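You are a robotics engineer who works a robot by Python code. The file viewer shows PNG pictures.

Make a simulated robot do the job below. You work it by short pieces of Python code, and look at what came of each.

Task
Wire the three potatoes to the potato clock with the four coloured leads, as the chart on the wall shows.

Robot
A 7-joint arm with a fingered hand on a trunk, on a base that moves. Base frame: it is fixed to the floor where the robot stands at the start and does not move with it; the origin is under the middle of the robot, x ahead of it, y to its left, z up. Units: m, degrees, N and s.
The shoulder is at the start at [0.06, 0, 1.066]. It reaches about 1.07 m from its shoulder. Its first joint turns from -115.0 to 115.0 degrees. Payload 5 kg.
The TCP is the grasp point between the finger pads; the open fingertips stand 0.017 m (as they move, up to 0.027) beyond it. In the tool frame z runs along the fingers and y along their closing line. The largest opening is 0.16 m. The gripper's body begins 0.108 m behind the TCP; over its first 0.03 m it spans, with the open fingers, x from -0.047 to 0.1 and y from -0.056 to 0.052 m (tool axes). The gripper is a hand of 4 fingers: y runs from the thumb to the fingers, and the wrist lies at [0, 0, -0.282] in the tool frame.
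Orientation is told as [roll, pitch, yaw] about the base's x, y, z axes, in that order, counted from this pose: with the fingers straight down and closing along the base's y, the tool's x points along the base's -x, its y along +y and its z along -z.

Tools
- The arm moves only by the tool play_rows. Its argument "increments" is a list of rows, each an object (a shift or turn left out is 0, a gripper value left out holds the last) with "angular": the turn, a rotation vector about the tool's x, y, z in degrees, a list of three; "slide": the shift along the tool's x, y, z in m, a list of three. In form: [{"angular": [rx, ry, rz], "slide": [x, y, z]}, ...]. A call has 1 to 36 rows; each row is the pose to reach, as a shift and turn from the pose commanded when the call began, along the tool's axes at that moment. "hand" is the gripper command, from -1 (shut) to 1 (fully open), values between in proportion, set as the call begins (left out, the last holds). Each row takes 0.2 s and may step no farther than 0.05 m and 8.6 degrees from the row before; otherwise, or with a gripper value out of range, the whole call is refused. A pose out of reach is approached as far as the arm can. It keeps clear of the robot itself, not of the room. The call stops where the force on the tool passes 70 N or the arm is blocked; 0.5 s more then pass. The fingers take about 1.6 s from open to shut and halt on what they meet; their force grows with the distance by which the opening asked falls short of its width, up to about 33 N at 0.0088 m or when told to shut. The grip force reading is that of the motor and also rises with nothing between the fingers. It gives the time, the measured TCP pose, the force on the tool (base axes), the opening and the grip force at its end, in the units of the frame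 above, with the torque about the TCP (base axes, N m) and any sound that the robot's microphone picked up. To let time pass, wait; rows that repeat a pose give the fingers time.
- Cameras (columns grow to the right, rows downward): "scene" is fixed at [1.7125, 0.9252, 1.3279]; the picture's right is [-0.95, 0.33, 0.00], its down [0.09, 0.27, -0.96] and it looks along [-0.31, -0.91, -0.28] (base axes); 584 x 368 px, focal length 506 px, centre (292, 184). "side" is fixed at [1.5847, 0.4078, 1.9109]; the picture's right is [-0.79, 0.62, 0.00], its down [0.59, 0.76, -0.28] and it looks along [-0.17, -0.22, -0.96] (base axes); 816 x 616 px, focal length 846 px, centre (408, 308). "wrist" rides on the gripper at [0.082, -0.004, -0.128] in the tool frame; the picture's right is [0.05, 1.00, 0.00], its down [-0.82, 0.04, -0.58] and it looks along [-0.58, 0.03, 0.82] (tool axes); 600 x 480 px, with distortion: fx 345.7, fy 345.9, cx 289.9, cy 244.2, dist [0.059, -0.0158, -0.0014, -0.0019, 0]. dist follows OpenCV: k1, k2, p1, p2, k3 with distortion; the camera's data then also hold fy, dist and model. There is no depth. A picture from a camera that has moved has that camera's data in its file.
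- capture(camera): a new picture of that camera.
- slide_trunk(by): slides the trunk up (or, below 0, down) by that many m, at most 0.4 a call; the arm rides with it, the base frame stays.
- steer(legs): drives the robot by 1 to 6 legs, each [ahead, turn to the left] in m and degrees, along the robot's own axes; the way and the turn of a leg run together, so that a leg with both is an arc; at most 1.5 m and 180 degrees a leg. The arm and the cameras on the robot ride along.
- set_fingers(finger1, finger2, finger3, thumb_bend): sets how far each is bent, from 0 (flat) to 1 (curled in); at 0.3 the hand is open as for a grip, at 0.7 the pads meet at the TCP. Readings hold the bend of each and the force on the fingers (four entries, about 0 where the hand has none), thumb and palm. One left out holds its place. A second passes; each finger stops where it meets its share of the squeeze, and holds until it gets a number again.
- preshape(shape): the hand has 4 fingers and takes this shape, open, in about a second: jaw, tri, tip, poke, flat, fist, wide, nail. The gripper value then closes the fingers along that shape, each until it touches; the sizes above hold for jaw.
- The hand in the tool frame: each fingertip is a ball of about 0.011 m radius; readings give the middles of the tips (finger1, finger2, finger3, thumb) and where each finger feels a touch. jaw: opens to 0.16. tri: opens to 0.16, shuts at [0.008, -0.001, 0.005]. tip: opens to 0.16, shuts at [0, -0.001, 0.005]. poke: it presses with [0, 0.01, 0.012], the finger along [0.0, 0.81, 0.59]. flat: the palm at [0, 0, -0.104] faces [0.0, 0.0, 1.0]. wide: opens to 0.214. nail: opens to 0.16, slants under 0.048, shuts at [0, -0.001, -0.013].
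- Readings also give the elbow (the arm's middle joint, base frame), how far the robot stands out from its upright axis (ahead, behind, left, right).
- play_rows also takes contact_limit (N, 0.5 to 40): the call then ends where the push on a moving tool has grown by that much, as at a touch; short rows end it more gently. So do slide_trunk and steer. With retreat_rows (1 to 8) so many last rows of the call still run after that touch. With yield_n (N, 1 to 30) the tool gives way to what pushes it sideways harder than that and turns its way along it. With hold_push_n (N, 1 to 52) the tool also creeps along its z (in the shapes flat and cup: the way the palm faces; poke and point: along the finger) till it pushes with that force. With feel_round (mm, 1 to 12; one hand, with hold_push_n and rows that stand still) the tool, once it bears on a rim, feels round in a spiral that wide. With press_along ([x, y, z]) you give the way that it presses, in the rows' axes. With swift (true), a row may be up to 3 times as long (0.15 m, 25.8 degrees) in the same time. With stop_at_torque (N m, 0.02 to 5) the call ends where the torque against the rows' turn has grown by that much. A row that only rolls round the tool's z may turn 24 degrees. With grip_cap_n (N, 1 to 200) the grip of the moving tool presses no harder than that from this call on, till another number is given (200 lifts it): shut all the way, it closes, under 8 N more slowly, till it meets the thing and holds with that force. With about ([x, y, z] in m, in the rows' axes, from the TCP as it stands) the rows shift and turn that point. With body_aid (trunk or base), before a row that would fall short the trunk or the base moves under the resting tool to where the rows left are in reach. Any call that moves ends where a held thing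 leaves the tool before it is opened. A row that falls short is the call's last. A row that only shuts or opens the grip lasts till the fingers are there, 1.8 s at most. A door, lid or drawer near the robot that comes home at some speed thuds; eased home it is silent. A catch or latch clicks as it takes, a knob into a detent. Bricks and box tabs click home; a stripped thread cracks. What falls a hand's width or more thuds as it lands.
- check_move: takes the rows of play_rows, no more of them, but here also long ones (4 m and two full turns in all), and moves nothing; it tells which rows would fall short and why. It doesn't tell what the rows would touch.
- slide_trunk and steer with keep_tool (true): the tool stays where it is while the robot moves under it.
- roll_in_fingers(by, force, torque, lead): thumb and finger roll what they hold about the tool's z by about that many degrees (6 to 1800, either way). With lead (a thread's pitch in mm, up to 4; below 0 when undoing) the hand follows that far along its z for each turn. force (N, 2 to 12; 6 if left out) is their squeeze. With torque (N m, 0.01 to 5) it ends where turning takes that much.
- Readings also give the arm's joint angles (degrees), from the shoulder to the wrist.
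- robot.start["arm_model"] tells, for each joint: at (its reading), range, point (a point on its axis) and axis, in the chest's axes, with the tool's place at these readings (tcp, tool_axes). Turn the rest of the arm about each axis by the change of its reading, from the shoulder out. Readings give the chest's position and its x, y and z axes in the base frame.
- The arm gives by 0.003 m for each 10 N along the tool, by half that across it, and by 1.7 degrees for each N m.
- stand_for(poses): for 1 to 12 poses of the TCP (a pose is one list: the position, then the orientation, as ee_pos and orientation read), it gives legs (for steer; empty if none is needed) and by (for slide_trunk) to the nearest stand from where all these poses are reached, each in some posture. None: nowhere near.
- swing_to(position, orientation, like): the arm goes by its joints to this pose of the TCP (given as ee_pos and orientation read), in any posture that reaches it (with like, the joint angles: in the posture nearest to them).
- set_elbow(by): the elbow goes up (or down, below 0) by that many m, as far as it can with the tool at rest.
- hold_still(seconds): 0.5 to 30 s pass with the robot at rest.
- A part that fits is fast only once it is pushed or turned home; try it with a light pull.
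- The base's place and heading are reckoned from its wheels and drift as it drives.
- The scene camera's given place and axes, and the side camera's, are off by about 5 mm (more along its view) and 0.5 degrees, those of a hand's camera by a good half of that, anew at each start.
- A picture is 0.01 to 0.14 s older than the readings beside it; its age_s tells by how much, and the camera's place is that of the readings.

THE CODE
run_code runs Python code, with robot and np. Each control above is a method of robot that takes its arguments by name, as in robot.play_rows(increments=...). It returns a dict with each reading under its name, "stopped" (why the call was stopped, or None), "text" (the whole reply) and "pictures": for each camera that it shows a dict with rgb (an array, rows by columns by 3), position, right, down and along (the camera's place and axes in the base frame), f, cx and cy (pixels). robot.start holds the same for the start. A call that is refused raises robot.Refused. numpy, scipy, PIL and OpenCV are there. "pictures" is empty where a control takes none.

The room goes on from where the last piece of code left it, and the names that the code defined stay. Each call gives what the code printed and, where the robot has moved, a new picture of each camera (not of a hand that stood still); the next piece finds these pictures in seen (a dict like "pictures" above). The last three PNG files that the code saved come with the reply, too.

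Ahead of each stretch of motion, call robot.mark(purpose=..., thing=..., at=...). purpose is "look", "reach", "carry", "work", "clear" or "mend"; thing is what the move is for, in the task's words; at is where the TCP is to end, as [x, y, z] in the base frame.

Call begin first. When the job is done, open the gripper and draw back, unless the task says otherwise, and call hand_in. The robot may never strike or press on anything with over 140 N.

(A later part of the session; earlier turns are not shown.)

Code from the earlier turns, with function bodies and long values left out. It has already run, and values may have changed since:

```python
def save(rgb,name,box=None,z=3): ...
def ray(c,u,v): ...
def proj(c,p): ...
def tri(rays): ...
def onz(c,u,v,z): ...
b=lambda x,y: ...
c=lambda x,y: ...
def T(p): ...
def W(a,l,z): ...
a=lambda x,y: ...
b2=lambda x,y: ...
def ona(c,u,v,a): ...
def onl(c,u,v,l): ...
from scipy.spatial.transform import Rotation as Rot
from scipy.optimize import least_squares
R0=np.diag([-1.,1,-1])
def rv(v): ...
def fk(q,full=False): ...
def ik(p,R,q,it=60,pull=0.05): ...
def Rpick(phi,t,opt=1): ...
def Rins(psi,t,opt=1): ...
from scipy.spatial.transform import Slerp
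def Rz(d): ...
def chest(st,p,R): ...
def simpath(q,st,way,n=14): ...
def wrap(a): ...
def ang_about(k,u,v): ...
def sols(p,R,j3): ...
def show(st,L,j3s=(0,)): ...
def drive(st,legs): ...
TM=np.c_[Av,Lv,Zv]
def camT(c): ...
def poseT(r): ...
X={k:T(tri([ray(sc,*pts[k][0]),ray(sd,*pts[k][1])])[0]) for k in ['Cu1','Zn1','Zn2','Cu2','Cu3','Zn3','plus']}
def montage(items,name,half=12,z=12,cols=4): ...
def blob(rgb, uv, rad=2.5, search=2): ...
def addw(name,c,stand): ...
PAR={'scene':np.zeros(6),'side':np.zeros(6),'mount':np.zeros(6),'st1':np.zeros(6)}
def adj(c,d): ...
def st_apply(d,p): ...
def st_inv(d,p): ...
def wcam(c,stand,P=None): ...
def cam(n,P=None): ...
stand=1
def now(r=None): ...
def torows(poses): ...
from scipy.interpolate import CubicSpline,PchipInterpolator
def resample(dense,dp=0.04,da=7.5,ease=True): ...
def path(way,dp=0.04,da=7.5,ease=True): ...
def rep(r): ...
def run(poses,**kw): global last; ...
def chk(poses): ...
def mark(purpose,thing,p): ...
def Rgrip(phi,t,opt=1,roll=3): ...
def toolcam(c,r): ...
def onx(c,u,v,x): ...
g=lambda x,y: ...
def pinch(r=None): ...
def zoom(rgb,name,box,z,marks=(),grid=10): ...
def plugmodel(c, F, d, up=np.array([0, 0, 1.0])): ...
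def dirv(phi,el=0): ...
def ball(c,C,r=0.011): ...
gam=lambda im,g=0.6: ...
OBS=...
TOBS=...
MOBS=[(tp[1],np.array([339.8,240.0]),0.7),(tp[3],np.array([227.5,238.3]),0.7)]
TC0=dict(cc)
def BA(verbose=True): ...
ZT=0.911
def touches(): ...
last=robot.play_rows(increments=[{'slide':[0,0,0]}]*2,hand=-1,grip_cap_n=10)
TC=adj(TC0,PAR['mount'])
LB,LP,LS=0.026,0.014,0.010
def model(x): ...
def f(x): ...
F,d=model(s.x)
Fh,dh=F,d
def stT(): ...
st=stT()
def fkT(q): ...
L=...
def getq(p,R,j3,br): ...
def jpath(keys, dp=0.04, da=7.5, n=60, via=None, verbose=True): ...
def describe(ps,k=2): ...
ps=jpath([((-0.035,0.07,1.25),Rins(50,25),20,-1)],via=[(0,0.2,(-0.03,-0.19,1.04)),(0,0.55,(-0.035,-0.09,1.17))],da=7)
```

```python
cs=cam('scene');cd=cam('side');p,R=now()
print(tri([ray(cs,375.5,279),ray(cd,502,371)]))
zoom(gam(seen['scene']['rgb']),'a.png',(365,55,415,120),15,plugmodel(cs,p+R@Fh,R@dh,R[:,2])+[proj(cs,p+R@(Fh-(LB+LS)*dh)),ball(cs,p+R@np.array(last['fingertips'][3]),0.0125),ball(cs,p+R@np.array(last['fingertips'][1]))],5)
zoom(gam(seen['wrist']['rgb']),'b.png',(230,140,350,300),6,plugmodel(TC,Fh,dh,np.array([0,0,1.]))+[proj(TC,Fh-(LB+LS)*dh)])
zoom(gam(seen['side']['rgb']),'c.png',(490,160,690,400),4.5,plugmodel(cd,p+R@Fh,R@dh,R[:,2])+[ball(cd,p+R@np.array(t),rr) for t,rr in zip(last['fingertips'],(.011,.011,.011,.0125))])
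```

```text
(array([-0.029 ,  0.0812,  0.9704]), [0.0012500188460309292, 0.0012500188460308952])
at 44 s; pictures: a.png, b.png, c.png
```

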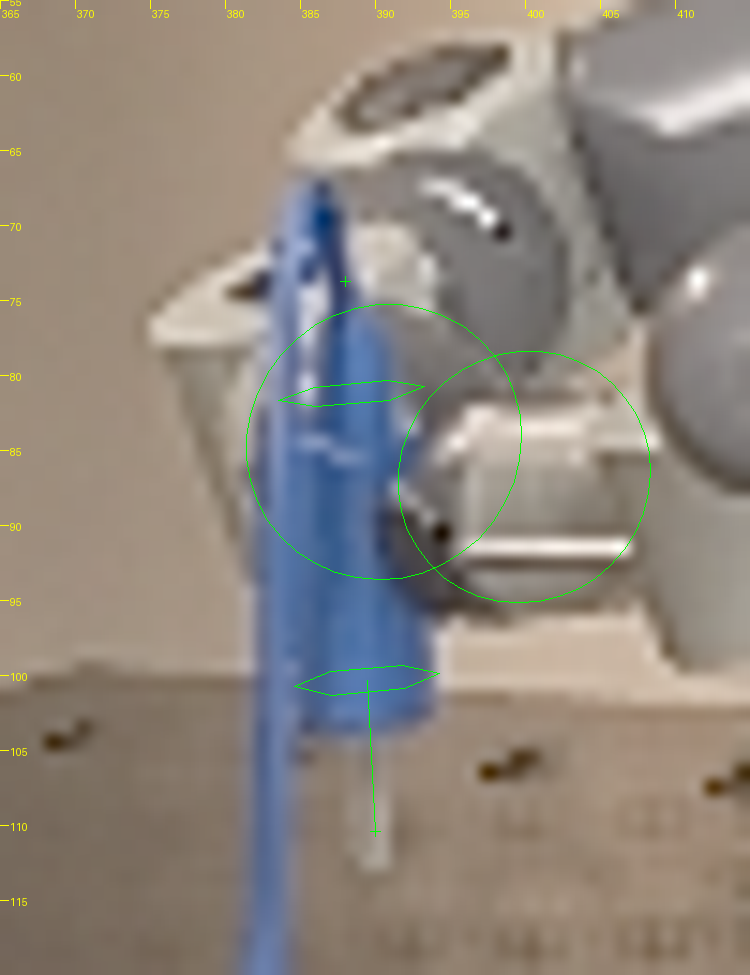

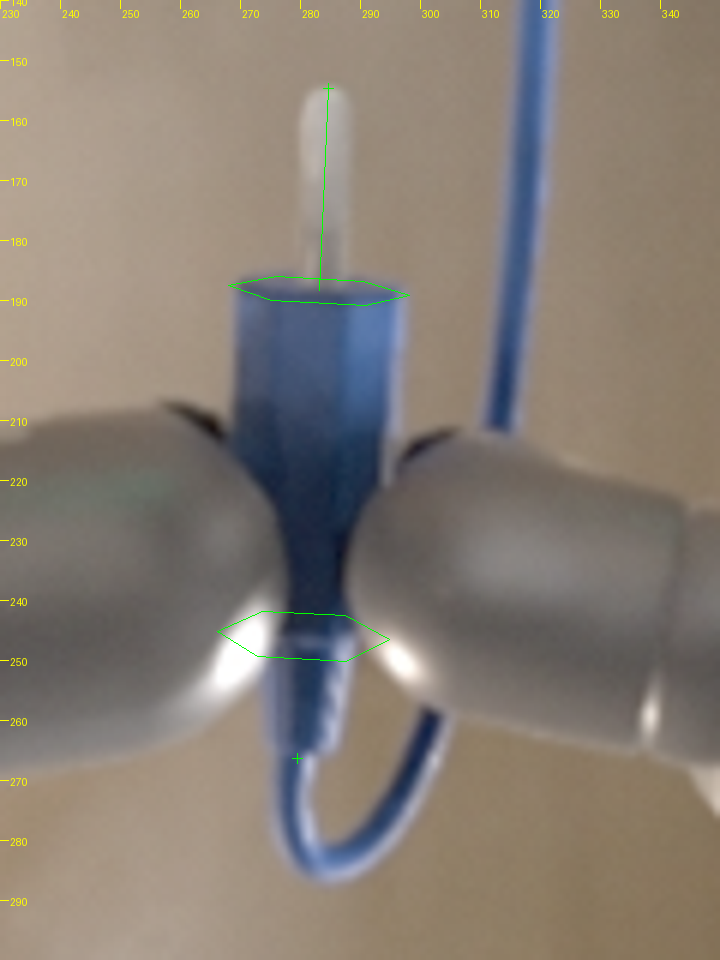

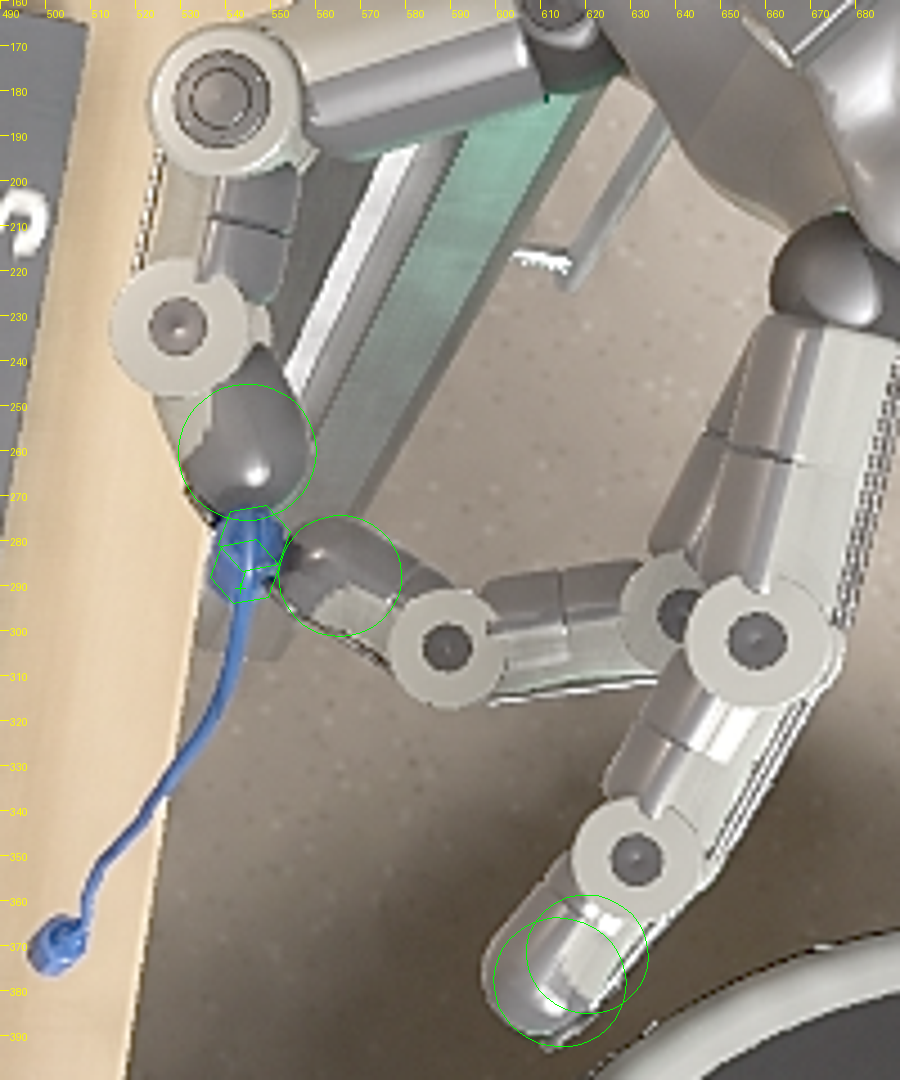

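```python
TOBS+=[('scene',poseT(last),Fh+LP*dh,np.array([390,113.]),0.8,1),('scene',poseT(last),Fh,np.array([389.3,103.]),0.8,1),('side',poseT(last),Fh-(LB+0.004)*dh,np.array([545,279.5]),1.2,1)]
BA()
def Rplug(psi,d,opt=1):
    # tool turn that holds the pin direction d (tool axes) straight down, fingers heading psi
    R=Rins(psi,np.degrees(np.arcsin(d[2])),opt);v=R@d;ax_=np.cross(v,[0,0,-1.]);return rv(ax_)@R
Ri=Rplug(25,dh)
hov=X['Zn2']+[0,0,0.04]-Ri@(Fh+LP*dh)
ps1=path([((-0.027,0.19,1.245),Rins(56,26)),((-0.017,0.272,1.228),Rins(60,26))],dp=0.022)
p1=ps1[-1]
dense=[]
for s in np.linspace(0,1,40):
    tipp=np.array([-0.012,0.282,ZT]);v0=p1[0]-tipp;v1=hov-tipp;v=(1-s)*v0/np.linalg.norm(v0)+s*v1/np.linalg.norm(v1);v/=np.linalg.norm(v)
    rr=(1-s)*np.linalg.norm(v0)+s*np.linalg.norm(v1)-0.022*min(1,s*8)*(1-s)
    dense.append((tipp+v*rr,Slerp([0,1],Rot.from_matrix([p1[1],Ri]))(s).as_matrix()))
ps=ps1+resample(dense,0.025)
describe(ps,3);chk(ps);print(hov)
```

```text
scene [-1.1 -1.9  2.8] [-0.52 -0.11  0.22]
side [ 1.6  0.3 -5.2] [ 0.25 -0.1  -0.03]
mount [-0.9  1.3 -3.2] [-0.31 -0.28 -0.1 ]
st1 [ 5.1 10.6  0.1] [-0.01 -0.   -0.33]
w1 [-0.1  0.1 -0.3] [-0.03 -0.01 -0.01]
w2 [ 0.1 -0.4 -0.1] [0.03 0.01 0.01]
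w3 [0.6 0.3 0.1] [-0.02  0.03  0.01]
w4 [-0.3  0.5  0.1] [-0.03 -0.01 -0.  ]
w6 [-0.7 -0.  -0.3] [ 0.01 -0.05 -0.02]
Cu1 [0.0671 0.1419 0.9984]
Cu2 [ 0.0672 -0.0314  0.9982]
Cu3 [ 0.067  -0.1084  0.9982]
Zn1 [0.0671 0.0938 0.9982]
Zn2 [0.0671 0.0167 0.9983]
Zn3 [ 0.067  -0.1563  0.9984]
bRtip [-0.0291 -0.245   0.9168]
boardBL [0.1912 0.1818 0.9218]
boardFL [0.0026 0.1814 0.9222]
boardFR [ 0.003  -0.1969  0.9216]
clkTopBL [0.1772 0.0421 1.0279]
clkTopFL [0.1456 0.0413 1.0277]
clkTopFR [ 0.1465 -0.056   1.0279]
minus [ 0.1621 -0.0773  0.9991]
plus [0.1622 0.063  0.9995]
tBL [0.4174 0.3311 0.91  ]
tBR [ 0.4176 -0.2646  0.9098]
tFL [-0.0548  0.3303  0.9098]
tabFR [-0.0532 -0.2663  0.9099]
[-0.032  0.08   1.25 ] z [ 0.58  0.7  -0.42] x [-0.26 -0.33 -0.91] low idle 1.211 cam 1.204
[-0.031  0.134  1.248] z [ 0.54  0.72 -0.43] x [-0.26 -0.35 -0.9 ] low idle 1.210 cam 1.204
[-0.027  0.194  1.245] z [ 0.5   0.75 -0.44] x [-0.24 -0.36 -0.9 ] low idle 1.207 cam 1.202
[-0.02   0.252  1.233] z [ 0.46  0.77 -0.44] x [-0.23 -0.38 -0.9 ] low idle 1.196 cam 1.191
[-0.015  0.265  1.223] z [ 0.46  0.77 -0.44] x [-0.22 -0.37 -0.9 ] low idle 1.185 cam 1.180
[0.004 0.208 1.201] z [ 0.57  0.71 -0.41] x [-0.25 -0.32 -0.91] low idle 1.162 cam 1.154
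[0.025 0.142 1.179] z [ 0.67  0.64 -0.38] x [-0.27 -0.27 -0.93] low idle 1.138 cam 1.127
[0.045 0.083 1.14 ] z [ 0.76  0.55 -0.35] x [-0.28 -0.22 -0.94] low idle 1.100 cam 1.084
[0.062 0.035 1.088] z [ 0.84  0.45 -0.32] x [-0.28 -0.15 -0.95] low idle 1.048 cam 1.028
27 every row is in reach
fingertips at the last pose, as now bent (base frame): [[1.408, 0.287, 1.037], [1.37, 0.213, 1.07], [1.425, 0.278, 1.094], [1.356, 0.188, 1.071]]
[0.0667 0.0204 1.0675]
at 45 s; pictures: scene, wrist, side
```

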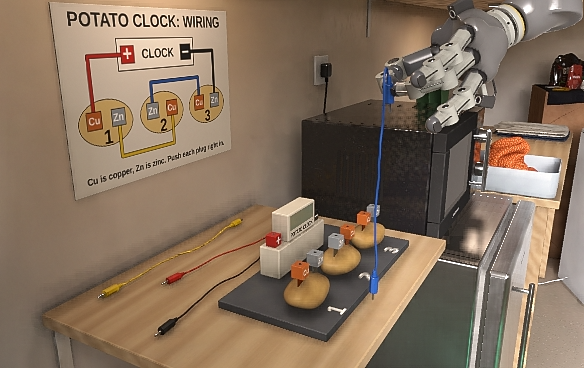

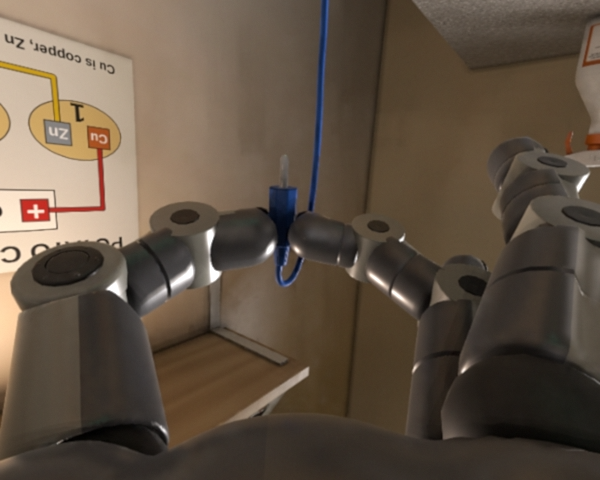

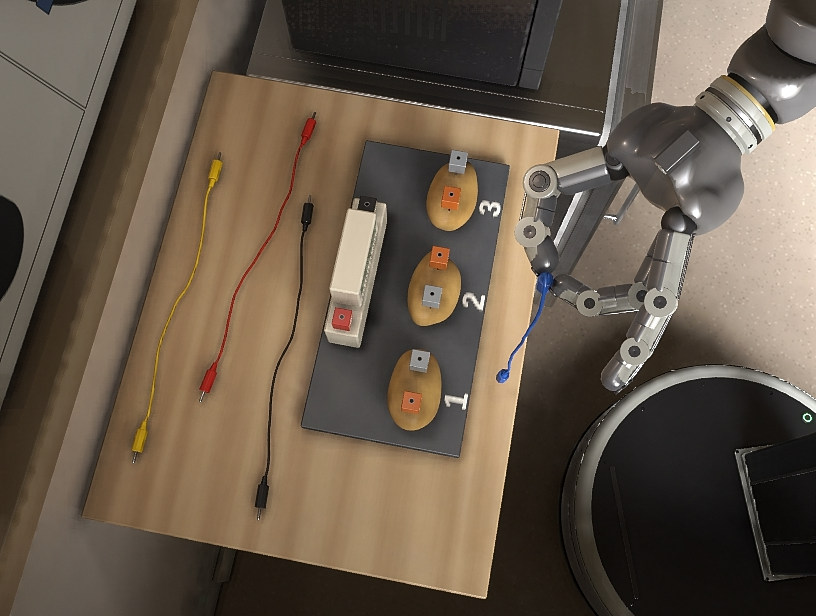

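```python
mark('carry','blue lead to the zinc socket of potato 2',hov-[0,0,0.053])
r=run(ps)
cs=cam('scene');cd=cam('side');TC=adj(TC0,PAR['mount'])
def look(sock,boxw=(220,60,360,290),z=5):
    p,R=now();pw=robot.capture(camera='wrist')['pictures']['wrist'];psn=robot.capture(camera='scene')['pictures']['scene'];cw=wcam(camT(pw),stand)
    S_=X[sock];sq=lambda c:np.array([proj(c,S_+[0.009*i,0.009*j,0]) for i,j in((1,1),(1,-1),(-1,-1),(-1,1),(1,1))])
    zoom(gam(pw['rgb'],0.8),'a.png',boxw,z,plugmodel(cw,p+R@Fh,R@dh,R[:,2])+[proj(cw,S_),sq(cw)])
    u,v=proj(cs,S_).astype(int);zoom(gam(psn['rgb'],0.8),'b.png',(u-30,v-55,u+30,v+15),14,plugmodel(cs,p+R@Fh,R@dh,R[:,2])+[proj(cs,S_)],5)
    print('tip-socket',p+R@(Fh+LP*dh)-S_,'axis',R@dh,'hole px',proj(cw,S_))
    return pw,psn
pw,psn=look('Zn2')
```

```text
stop None | p [0.0645 0.0177 1.0663] | F [-1.2699 -0.0855  0.4   ] | w 0.0005 g 14.8 | ff [0.0, 13.6, 0.1, 0.0, 13.6, 0.0] | q [81.5, 45.9, 30.3, 129.3, -52.5, -57.2, -74.8]
   tips [[0.0305, 0.0945, 0.0041], [-0.0002, 0.0108, -0.0103], [-0.03, 0.0939, 0.0048], [0.0007, -0.0176, -0.0129]] {'touch': [None, [0.0025, 0.0038, -0.0016], None, [0.0036, -0.0101, -0.0007]], "joints allow a turn about the tool's z of": [300.0, -220.0]}
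tip-socket [-0.0024 -0.0026  0.0388] axis [-0.0064  0.0012 -1.    ] hole px [298.0447  46.6658]
at 51 s; pictures: scene, wrist, side, a.png, b.png
```

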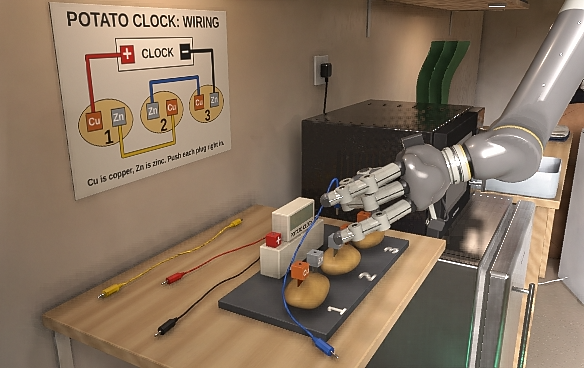

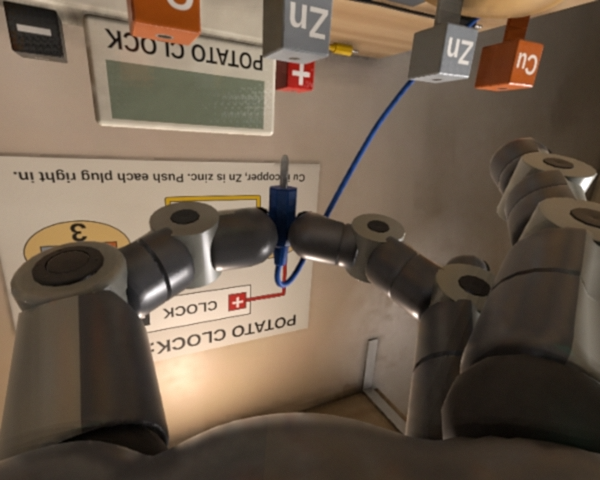

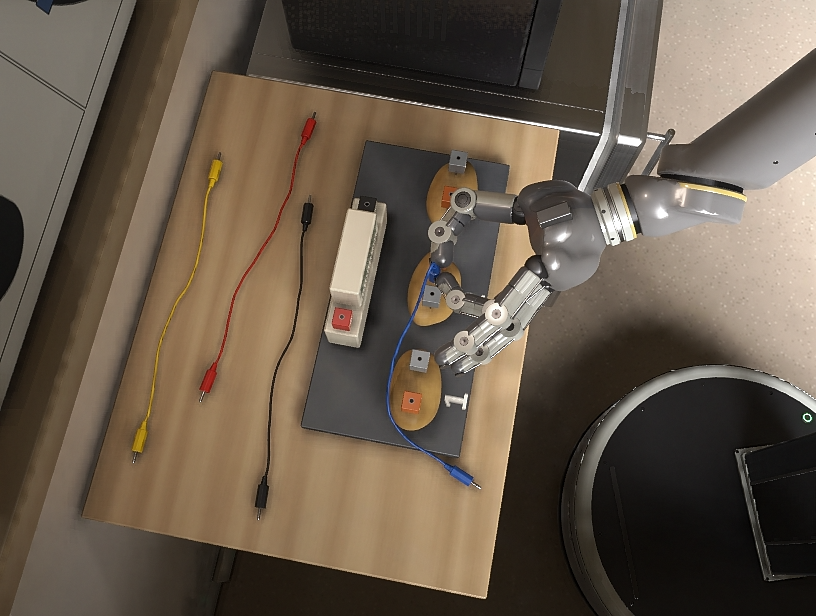

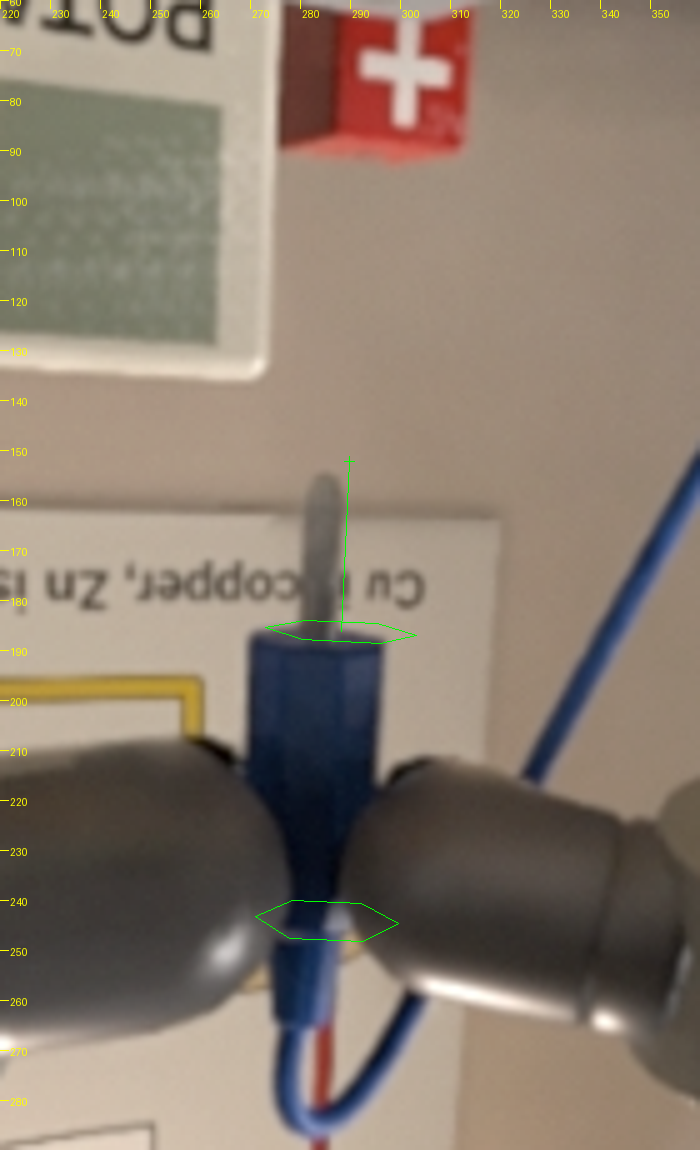

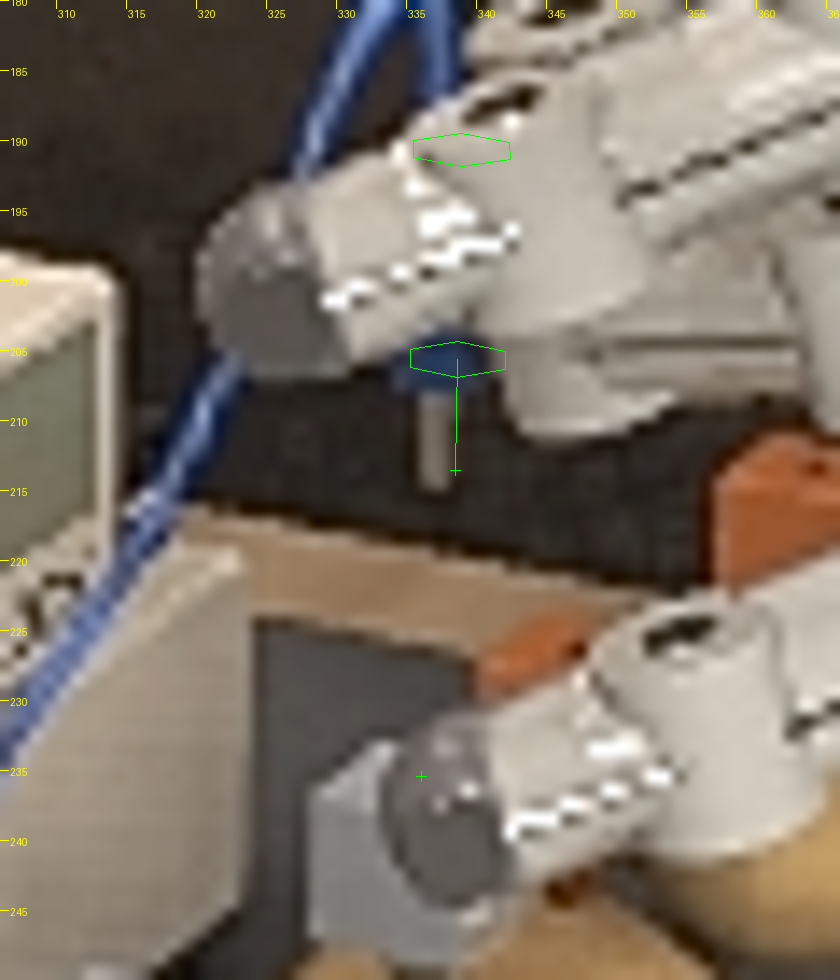

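```python
def sync(pw=None):
    global last
    pw=pw or robot.capture(camera='wrist')['pictures']['wrist']
    C=np.c_[pw['right'],pw['down'],pw['along']];Ct=np.c_[TC0['right'],TC0['down'],TC0['along']]
    R=Rot.from_matrix(C@Ct.T).as_matrix();p=pw['position']-R@TC0['position']
    last=dict(last);last['ee_pos']=list(p);last['orientation']=list(Rot.from_matrix(R@R0.T).as_euler('xyz',degrees=True));return pw
p0=now()[0];pw=sync();print(now()[0]-p0)
addw('w7',pw,1);cw=cam('w7')
sq=lambda c,S_,h=0.009:np.array([proj(c,S_+[h*i,h*j,0]) for i,j in((1,1),(1,-1),(-1,-1),(-1,1),(1,1))])
zoom(gam(pw['rgb'],0.9),'a.png',(250,0,350,100),11,[proj(cw,X['Zn2']),sq(cw,X['Zn2']),proj(cw,X['plus'])],5)
zoom(gam(pw['rgb'],0.9),'b.png',(400,20,555,105),8,[proj(cw,X['Zn1']),proj(cw,X['Cu1'])],5)
zoom(gam(pw['rgb'],0.9),'c.png',(0,0,220,70),6,[proj(cw,X['Cu2']),proj(cw,X['minus'])],10)
```

```text
[ 0.002  -0.0014  0.0013]
at 51 s; pictures: a.png, b.png, c.png
```

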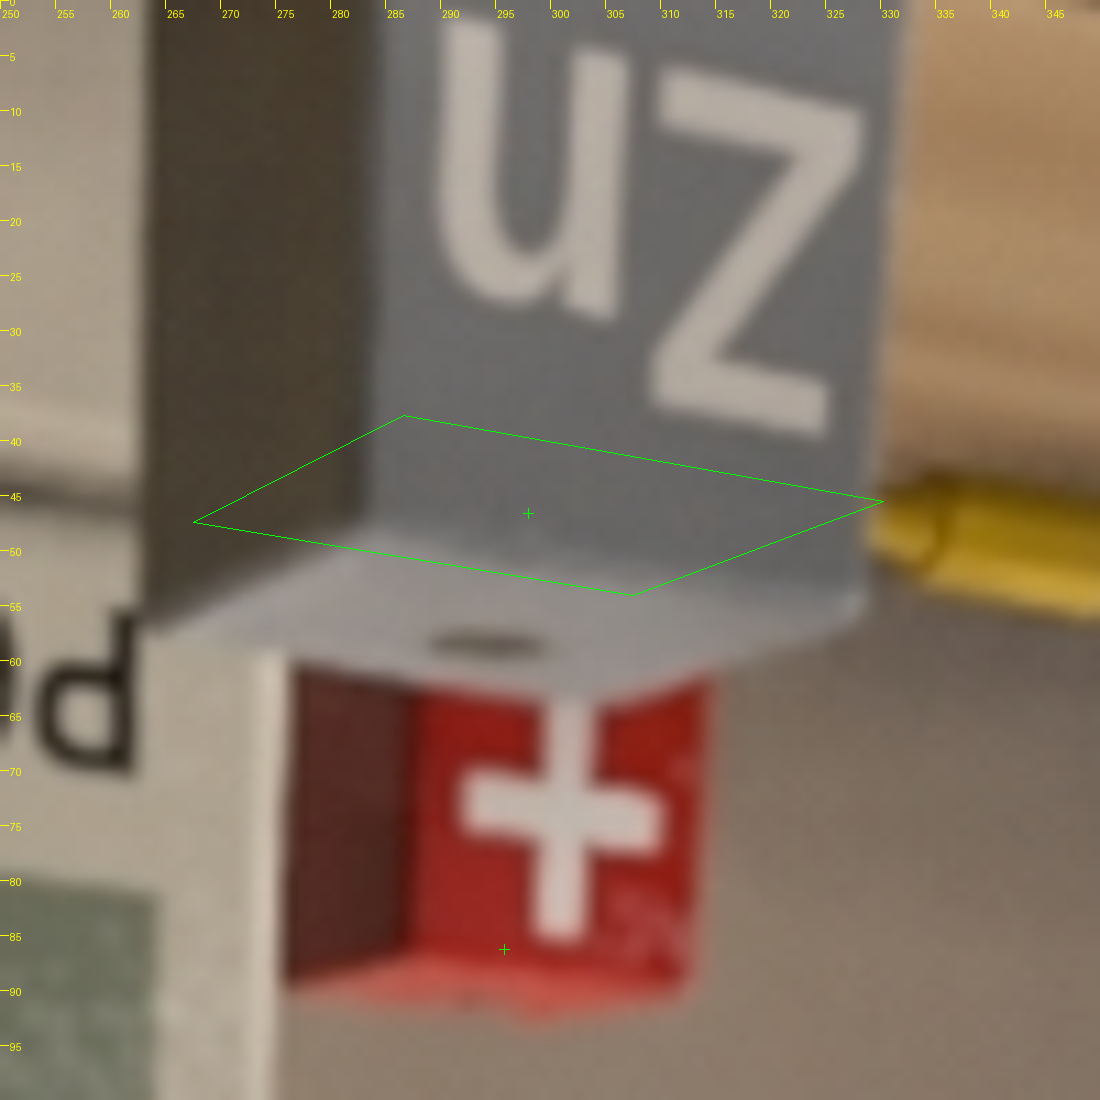

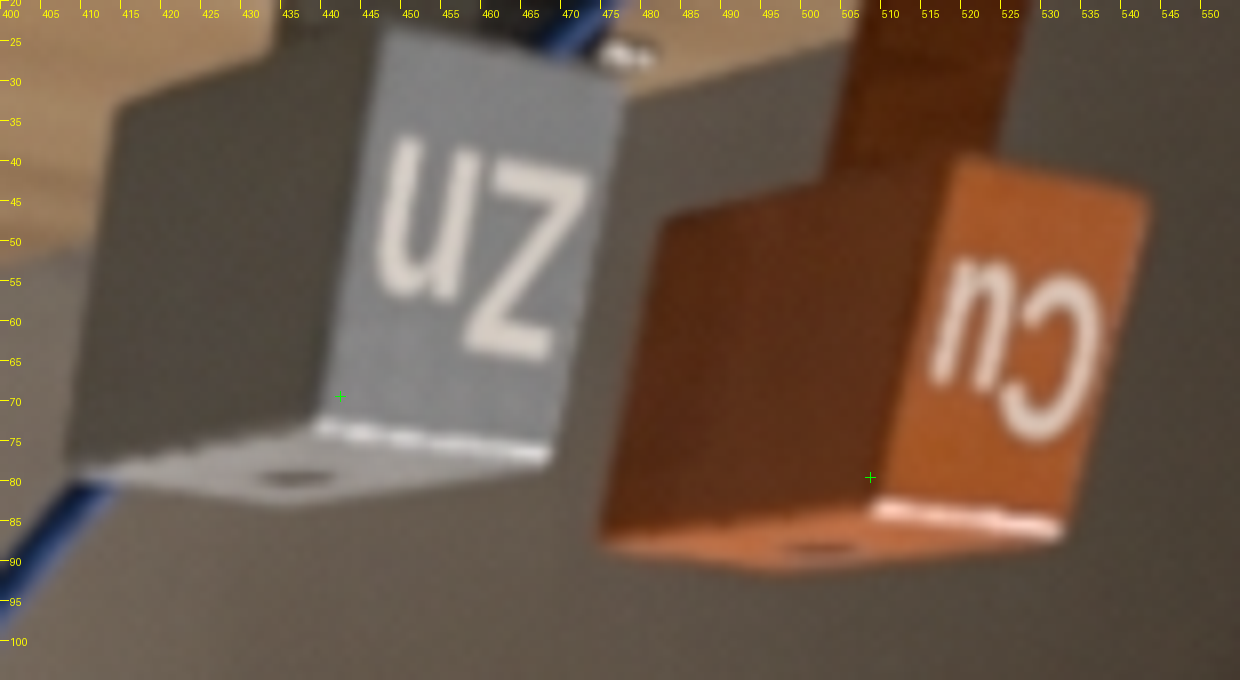

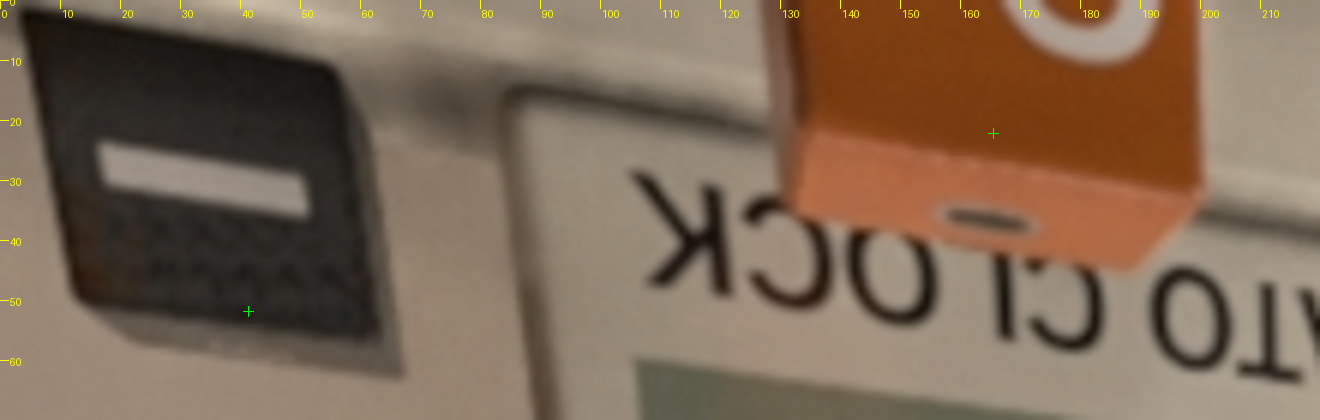

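```python
for k,uv,s in[('Zn2',(294.3,58.6),.4),('Zn1',(436.7,79.7),.4),('Cu1',(502.7,88.5),.4),('Cu2',(164.7,36.4),.4),('plus',(292.6,90.8),.6),('minus',(42,58.5),1.0)]: OBS.append(('w7',k,np.array(uv),s))
TOBS+=[('scene',poseT(last),Fh+LP*dh,np.array([337.1,215.2]),0.6,1)]
ZFIX={'bRtip':(0.9176,0.0007),'tBL':(0.912,0.001)}
BA()
cs=cam('scene');cd=cam('side');TC=adj(TC0,PAR['mount'])
for n,(p_,R_),t,uv,s,st_ in TOBS: print(n,proj(cam(n),st_apply(PAR['st1'],p_+R_@t))-uv)
for t,uv,s in MOBS: print(proj(TC,t)-uv)
```

```text
scene [-1.1 -3.   5.1] [-0.49 -0.11  0.3 ]
side [ 1.8  1.  -5.4] [ 0.33 -0.13 -0.03]
mount [-0.7  1.1 -4.9] [-0.38 -0.28 -0.14]
st1 [ 5.4 11.1  0. ] [-0.01 -0.   -0.29]
w1 [-0.4  0.3  0. ] [-0.05 -0.05  0.01]
w2 [ 0.2 -0.6 -0.1] [0.04 0.02 0.01]
w3 [0.6 0.2 0.1] [-0.02  0.03  0.01]
w4 [-0.3  0.5  0.1] [-0.03 -0.01 -0.  ]
w6 [-0.8  0.1 -0.3] [-0.   -0.05 -0.02]
w7 [ 0.8 -0.8 -0.5] [ 0.04  0.05 -0.02]
Cu1 [0.0672 0.142  1.0006]
Cu2 [ 0.0674 -0.0311  1.0003]
Cu3 [ 0.0673 -0.108   1.0003]
Zn1 [0.0673 0.0938 1.0005]
Zn2 [0.0674 0.0169 1.0004]
Zn3 [ 0.0673 -0.1559  1.0005]
bRtip [-0.0286 -0.2449  0.9176]
boardBL [0.1913 0.1816 0.924 ]
boardFL [0.003  0.1812 0.9243]
boardFR [ 0.0035 -0.1966  0.9236]
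clkTopBL [0.1772 0.0423 1.0299]
clkTopFL [0.1457 0.0414 1.0296]
clkTopFR [ 0.1467 -0.0557  1.0298]
minus [ 0.1624 -0.0772  1.0005]
plus [0.1625 0.0627 1.0007]
tBL [0.4173 0.3304 0.9115]
tBR [ 0.4177 -0.2647  0.9113]
tFL [-0.0543  0.3298  0.9114]
tabFR [-0.0526 -0.266   0.9114]
scene [0.0019 1.229 ]
scene [-0.295   1.4162]
scene [-0.2704  0.8196]
scene [-0.4447 -0.1876]
scene [-0.3094 -0.2498]
side [0.2831 0.5299]
scene [ 0.4911 -1.6747]
[-1.6735 -0.0049]
[1.4356 0.1016]
at 51 s; pictures: none, as the robot has not moved
```

```python
cw=cam('w7');p,R=now()
tipw,e=tri([ray(cw,284.7,154.6),ray(cs,337.1,215.2)]);print('tip',tipw,e,'rel',tipw-X['Zn2'])
frw,e=tri([ray(cw,283.0,187.3),ray(cs,337.1,206.8)]);print('front',frw,e,(tipw-frw),np.linalg.norm(tipw-frw))
print('resid hole',proj(cs,X['Zn2'])-[336.1,235.5],proj(cw,X['Zn2'])-[294.3,58.6])
def fitplug(tip,front,rear,end,ftop,m,x0=(0.01,0,0.005,0.3,0),opt=1):
    def model(x):
        d=np.array([opt*np.cos(x[3]),x[4],np.sin(x[3])]);return x[:3],d/np.linalg.norm(d)
    def f(x):
        F,d=model(x);up=np.cross([0,1,0],d)*opt;up/=np.linalg.norm(up);e=[np.cross(m-F,d)/0.0008,[(x[3]-x0[3])/0.15]]
        if tip is not None:e.append(proj(TC,F+LP*d)-tip)
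        if front is not None:e.append(proj(TC,F)-front)
        if rear is not None:e.append([proj(TC,F-LB*d+0.0056*up)[1]-rear])
        if end is not None:e.append(proj(TC,F-(LB+LS)*d)-end)
        if ftop is not None:e.append([proj(TC,F+0.0056*up)[1]-ftop])
        return np.concatenate(e)
    s=least_squares(f,x0);F,d=model(s.x);print('F',F,'d',d,'theta %.1f'%np.degrees(s.x[3]),np.round(s.fun,1));return F,d
m=(np.array(last['touch'][1])+last['touch'][3])/2
Fh,dh=fitplug((284.7,154.6),(283.0,187.3),246.8,(279.3,264.8),189.5,m)
print('tip by hand model',p+R@(Fh+LP*dh)-X['Zn2'],'axis',R@dh, 'frame corr',PAR['w7'][:3])
```

```text
tip [0.0674 0.0146 1.0363] [0.0004495984210957801, 0.00044959842109565254] rel [ 0.     -0.0023  0.0358]
front [0.0678 0.0145 1.0505] [5.4599818299406477e-05, 5.459981829951634e-05] [-0.0004  0.0001 -0.0143] 0.014276964656563015
resid hole [-0.007  -0.1332] [ 0.0609 -0.0439]
F [ 0.0158 -0.0035  0.0034] d [0.9505 0.0036 0.3108] theta 18.1 [ 0.1 -0.4 -0.4  0.1  0.  -0.7  0.1  0.   1.2  0.1 -0.2 -0.2]
tip by hand model [-0.0006 -0.0037  0.037 ] axis [-0.0006  0.0073 -1.    ] frame corr [ 0.0008 -0.0008 -0.0005]
at 51 s; pictures: none, as the robot has not moved
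```

```python
def shift(dv,dp=0.02,**kw):
    p,R=now();r=run(path([(p+np.array(dv),R)],dp=dp),**kw);return r
r=shift([0,0.0023,-0.0325])
def look(sock,boxw=(240,110,330,200),z=11):
    pw=sync();p,R=now();psn=robot.capture(camera='scene')['pictures']['scene'];cw=wcam(camT(pw),stand);S_=X[sock]
    zoom(gam(pw['rgb'],0.8),'a.png',boxw,z,[proj(cw,p+R@(Fh+LP*dh)),proj(cw,p+R@Fh),proj(cw,S_)],5)
    u,v=proj(cs,S_).astype(int);zoom(gam(psn['rgb'],0.8),'b.png',(u-17,v-24,u+18,v+10),26,[proj(cs,p+R@(Fh+LP*dh)),proj(cs,p+R@Fh),proj(cs,S_)],5)
    print('tip-socket',p+R@(Fh+LP*dh)-S_,'axis',R@dh,'hole px',proj(cw,S_),proj(cs,S_))
    return pw,psn
pw,psn=look('Zn2')
```

```text
stop None | p [0.0652 0.0217 1.0351] | F [0.1784 0.5081 0.1   ] | w 0.0005 g 14.8 | ff [0.0, 13.6, 0.1, 0.0, 13.5, 0.0] | q [80.0, 50.9, 28.3, 127.8, -50.9, -58.6, -78.6]
   tips [[0.0305, 0.0945, 0.0041], [-0.0002, 0.0108, -0.0103], [-0.03, 0.0939, 0.0048], [0.0007, -0.0176, -0.0129]] {'touch': [None, [0.0024, 0.004, -0.0003], None, [0.0029, -0.0097, -0.0011]], "joints allow a turn about the tool's z of": [310.0, -220.0]}
tip-socket [-0.0019 -0.0009  0.0033] axis [-0.0015  0.0069 -1.    ] hole px [285.0105 145.4994] [336.093  235.3668]
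at 52 s; pictures: scene, wrist, side, a.png, b.png
```

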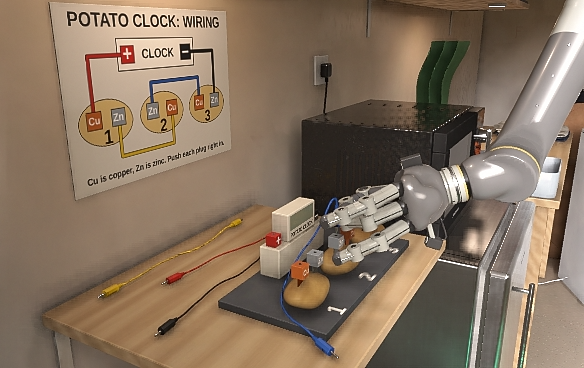

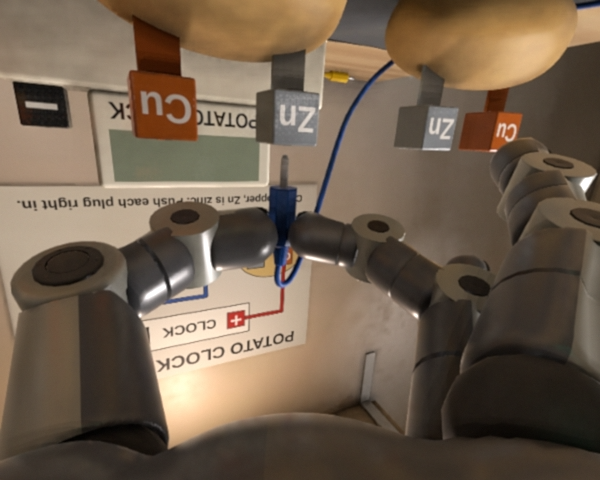

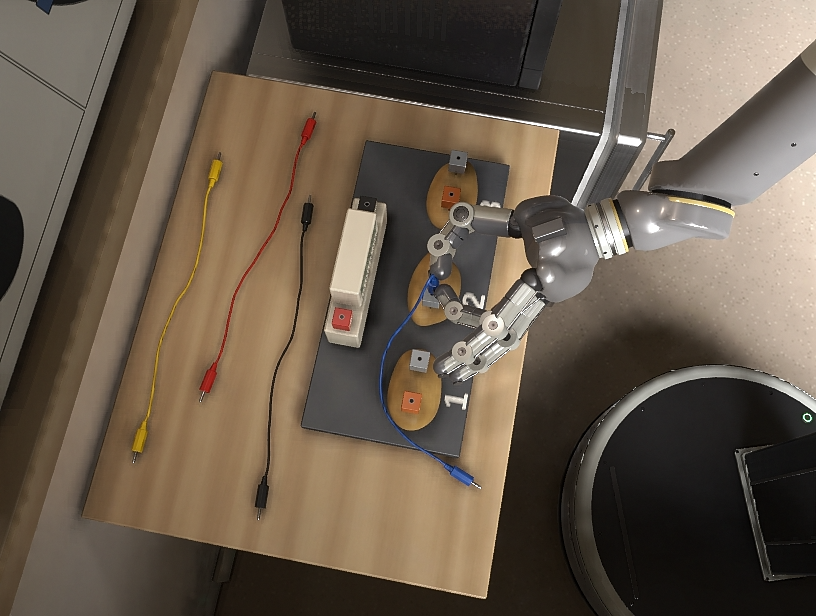

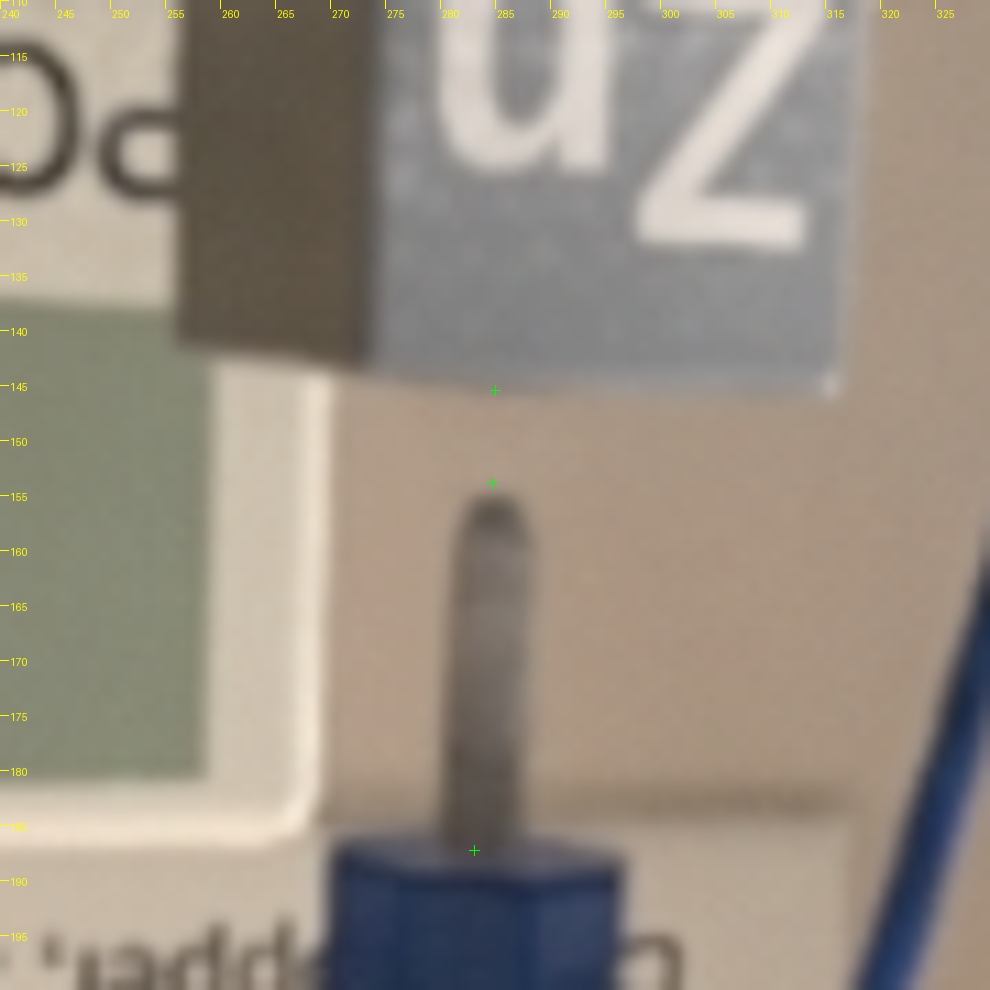

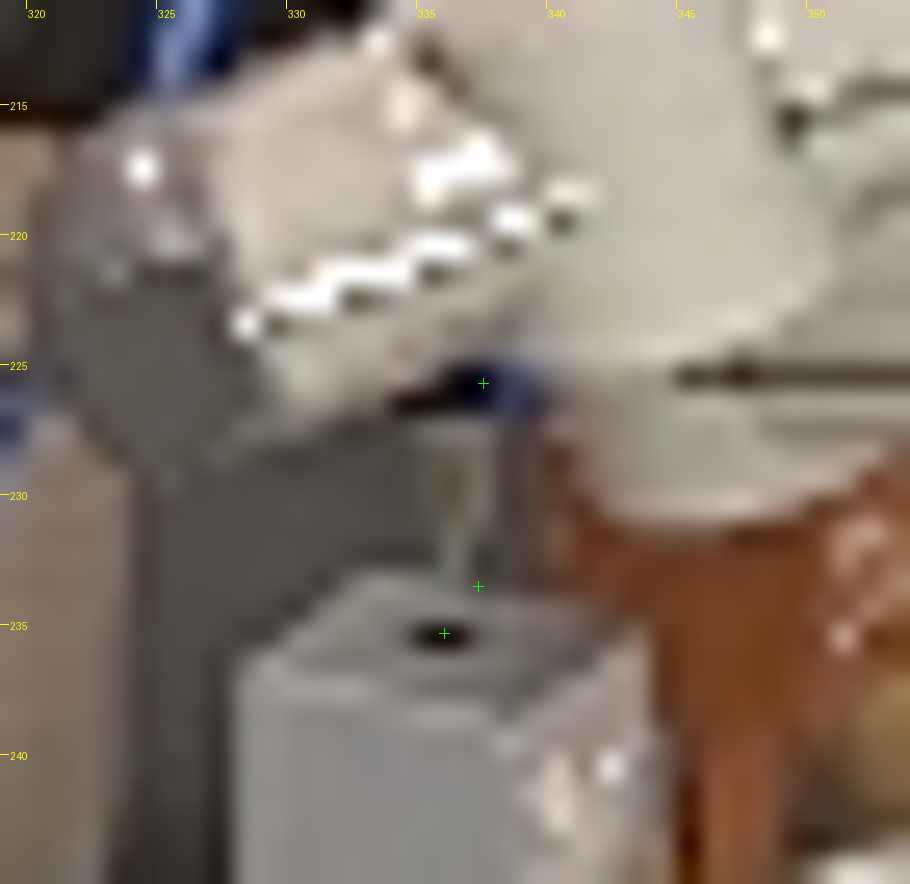

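```python
p,R=now()
mark('work','blue plug into the zinc socket of potato 2',p+[0,0,-0.018])
ps=[(p+[0.0003,0.0002,-h],R) for h in (0.003,0.006,0.009,0.012,0.015,0.018,0.020)]
r=run(ps,contact_limit=7);print(r['text'][-300:])
pw,psn=look('Zn2')
```

```text
stop stopped in row 7: the force on the tool changed by as much as was asked; the commanded pose now lies on the row's line, as far along as the tool got | p [0.066  0.0211 1.0205] | F [-0.3385 -0.2354 -3.1   ] | w 0.0002 g 33.5 | ff [0.0, 27.2, 0.0, 0.0, 28.0, 0.0] | q [79.4, 52.8, 27.4, 127.0, -50.6, -59.2, -79.8]
   tips [[0.0305, 0.0945, 0.0041], [-0.0002, 0.0108, -0.0103], [-0.03, 0.0939, 0.0048], [0.0007, -0.0176, -0.0129]] {'touch': [None, [0.0021, 0.0044, 0.0002], None, [0.0029, -0.0094, -0.0001]], "joints allow a turn about the tool's z of": [310.0, -220.0], 'stopped in row 7': "the force on the tool changed by as much as was asked; the commanded pose now lies on the row's line, as far along as the tool got"}
8, 0.302, 0.345, 0.406]
chest position: [1.032, 0.7228, 1.2645]
chest axes: [[0.8638, -0.5039, -0.0002], [0.5039, 0.8638, 0.0003], [0.0, -0.0004, 1.0]]
stopped in row 7: the force on the tool changed by as much as was asked; the commanded pose now lies on the row's line, as far along as the tool got
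tip-socket [-0.0014 -0.0009 -0.0106] axis [-0.002   0.0057 -1.    ] hole px [284.3266 179.0203] [336.093  235.3668]
at 54 s; pictures: scene, wrist, side, a.png, b.png
```

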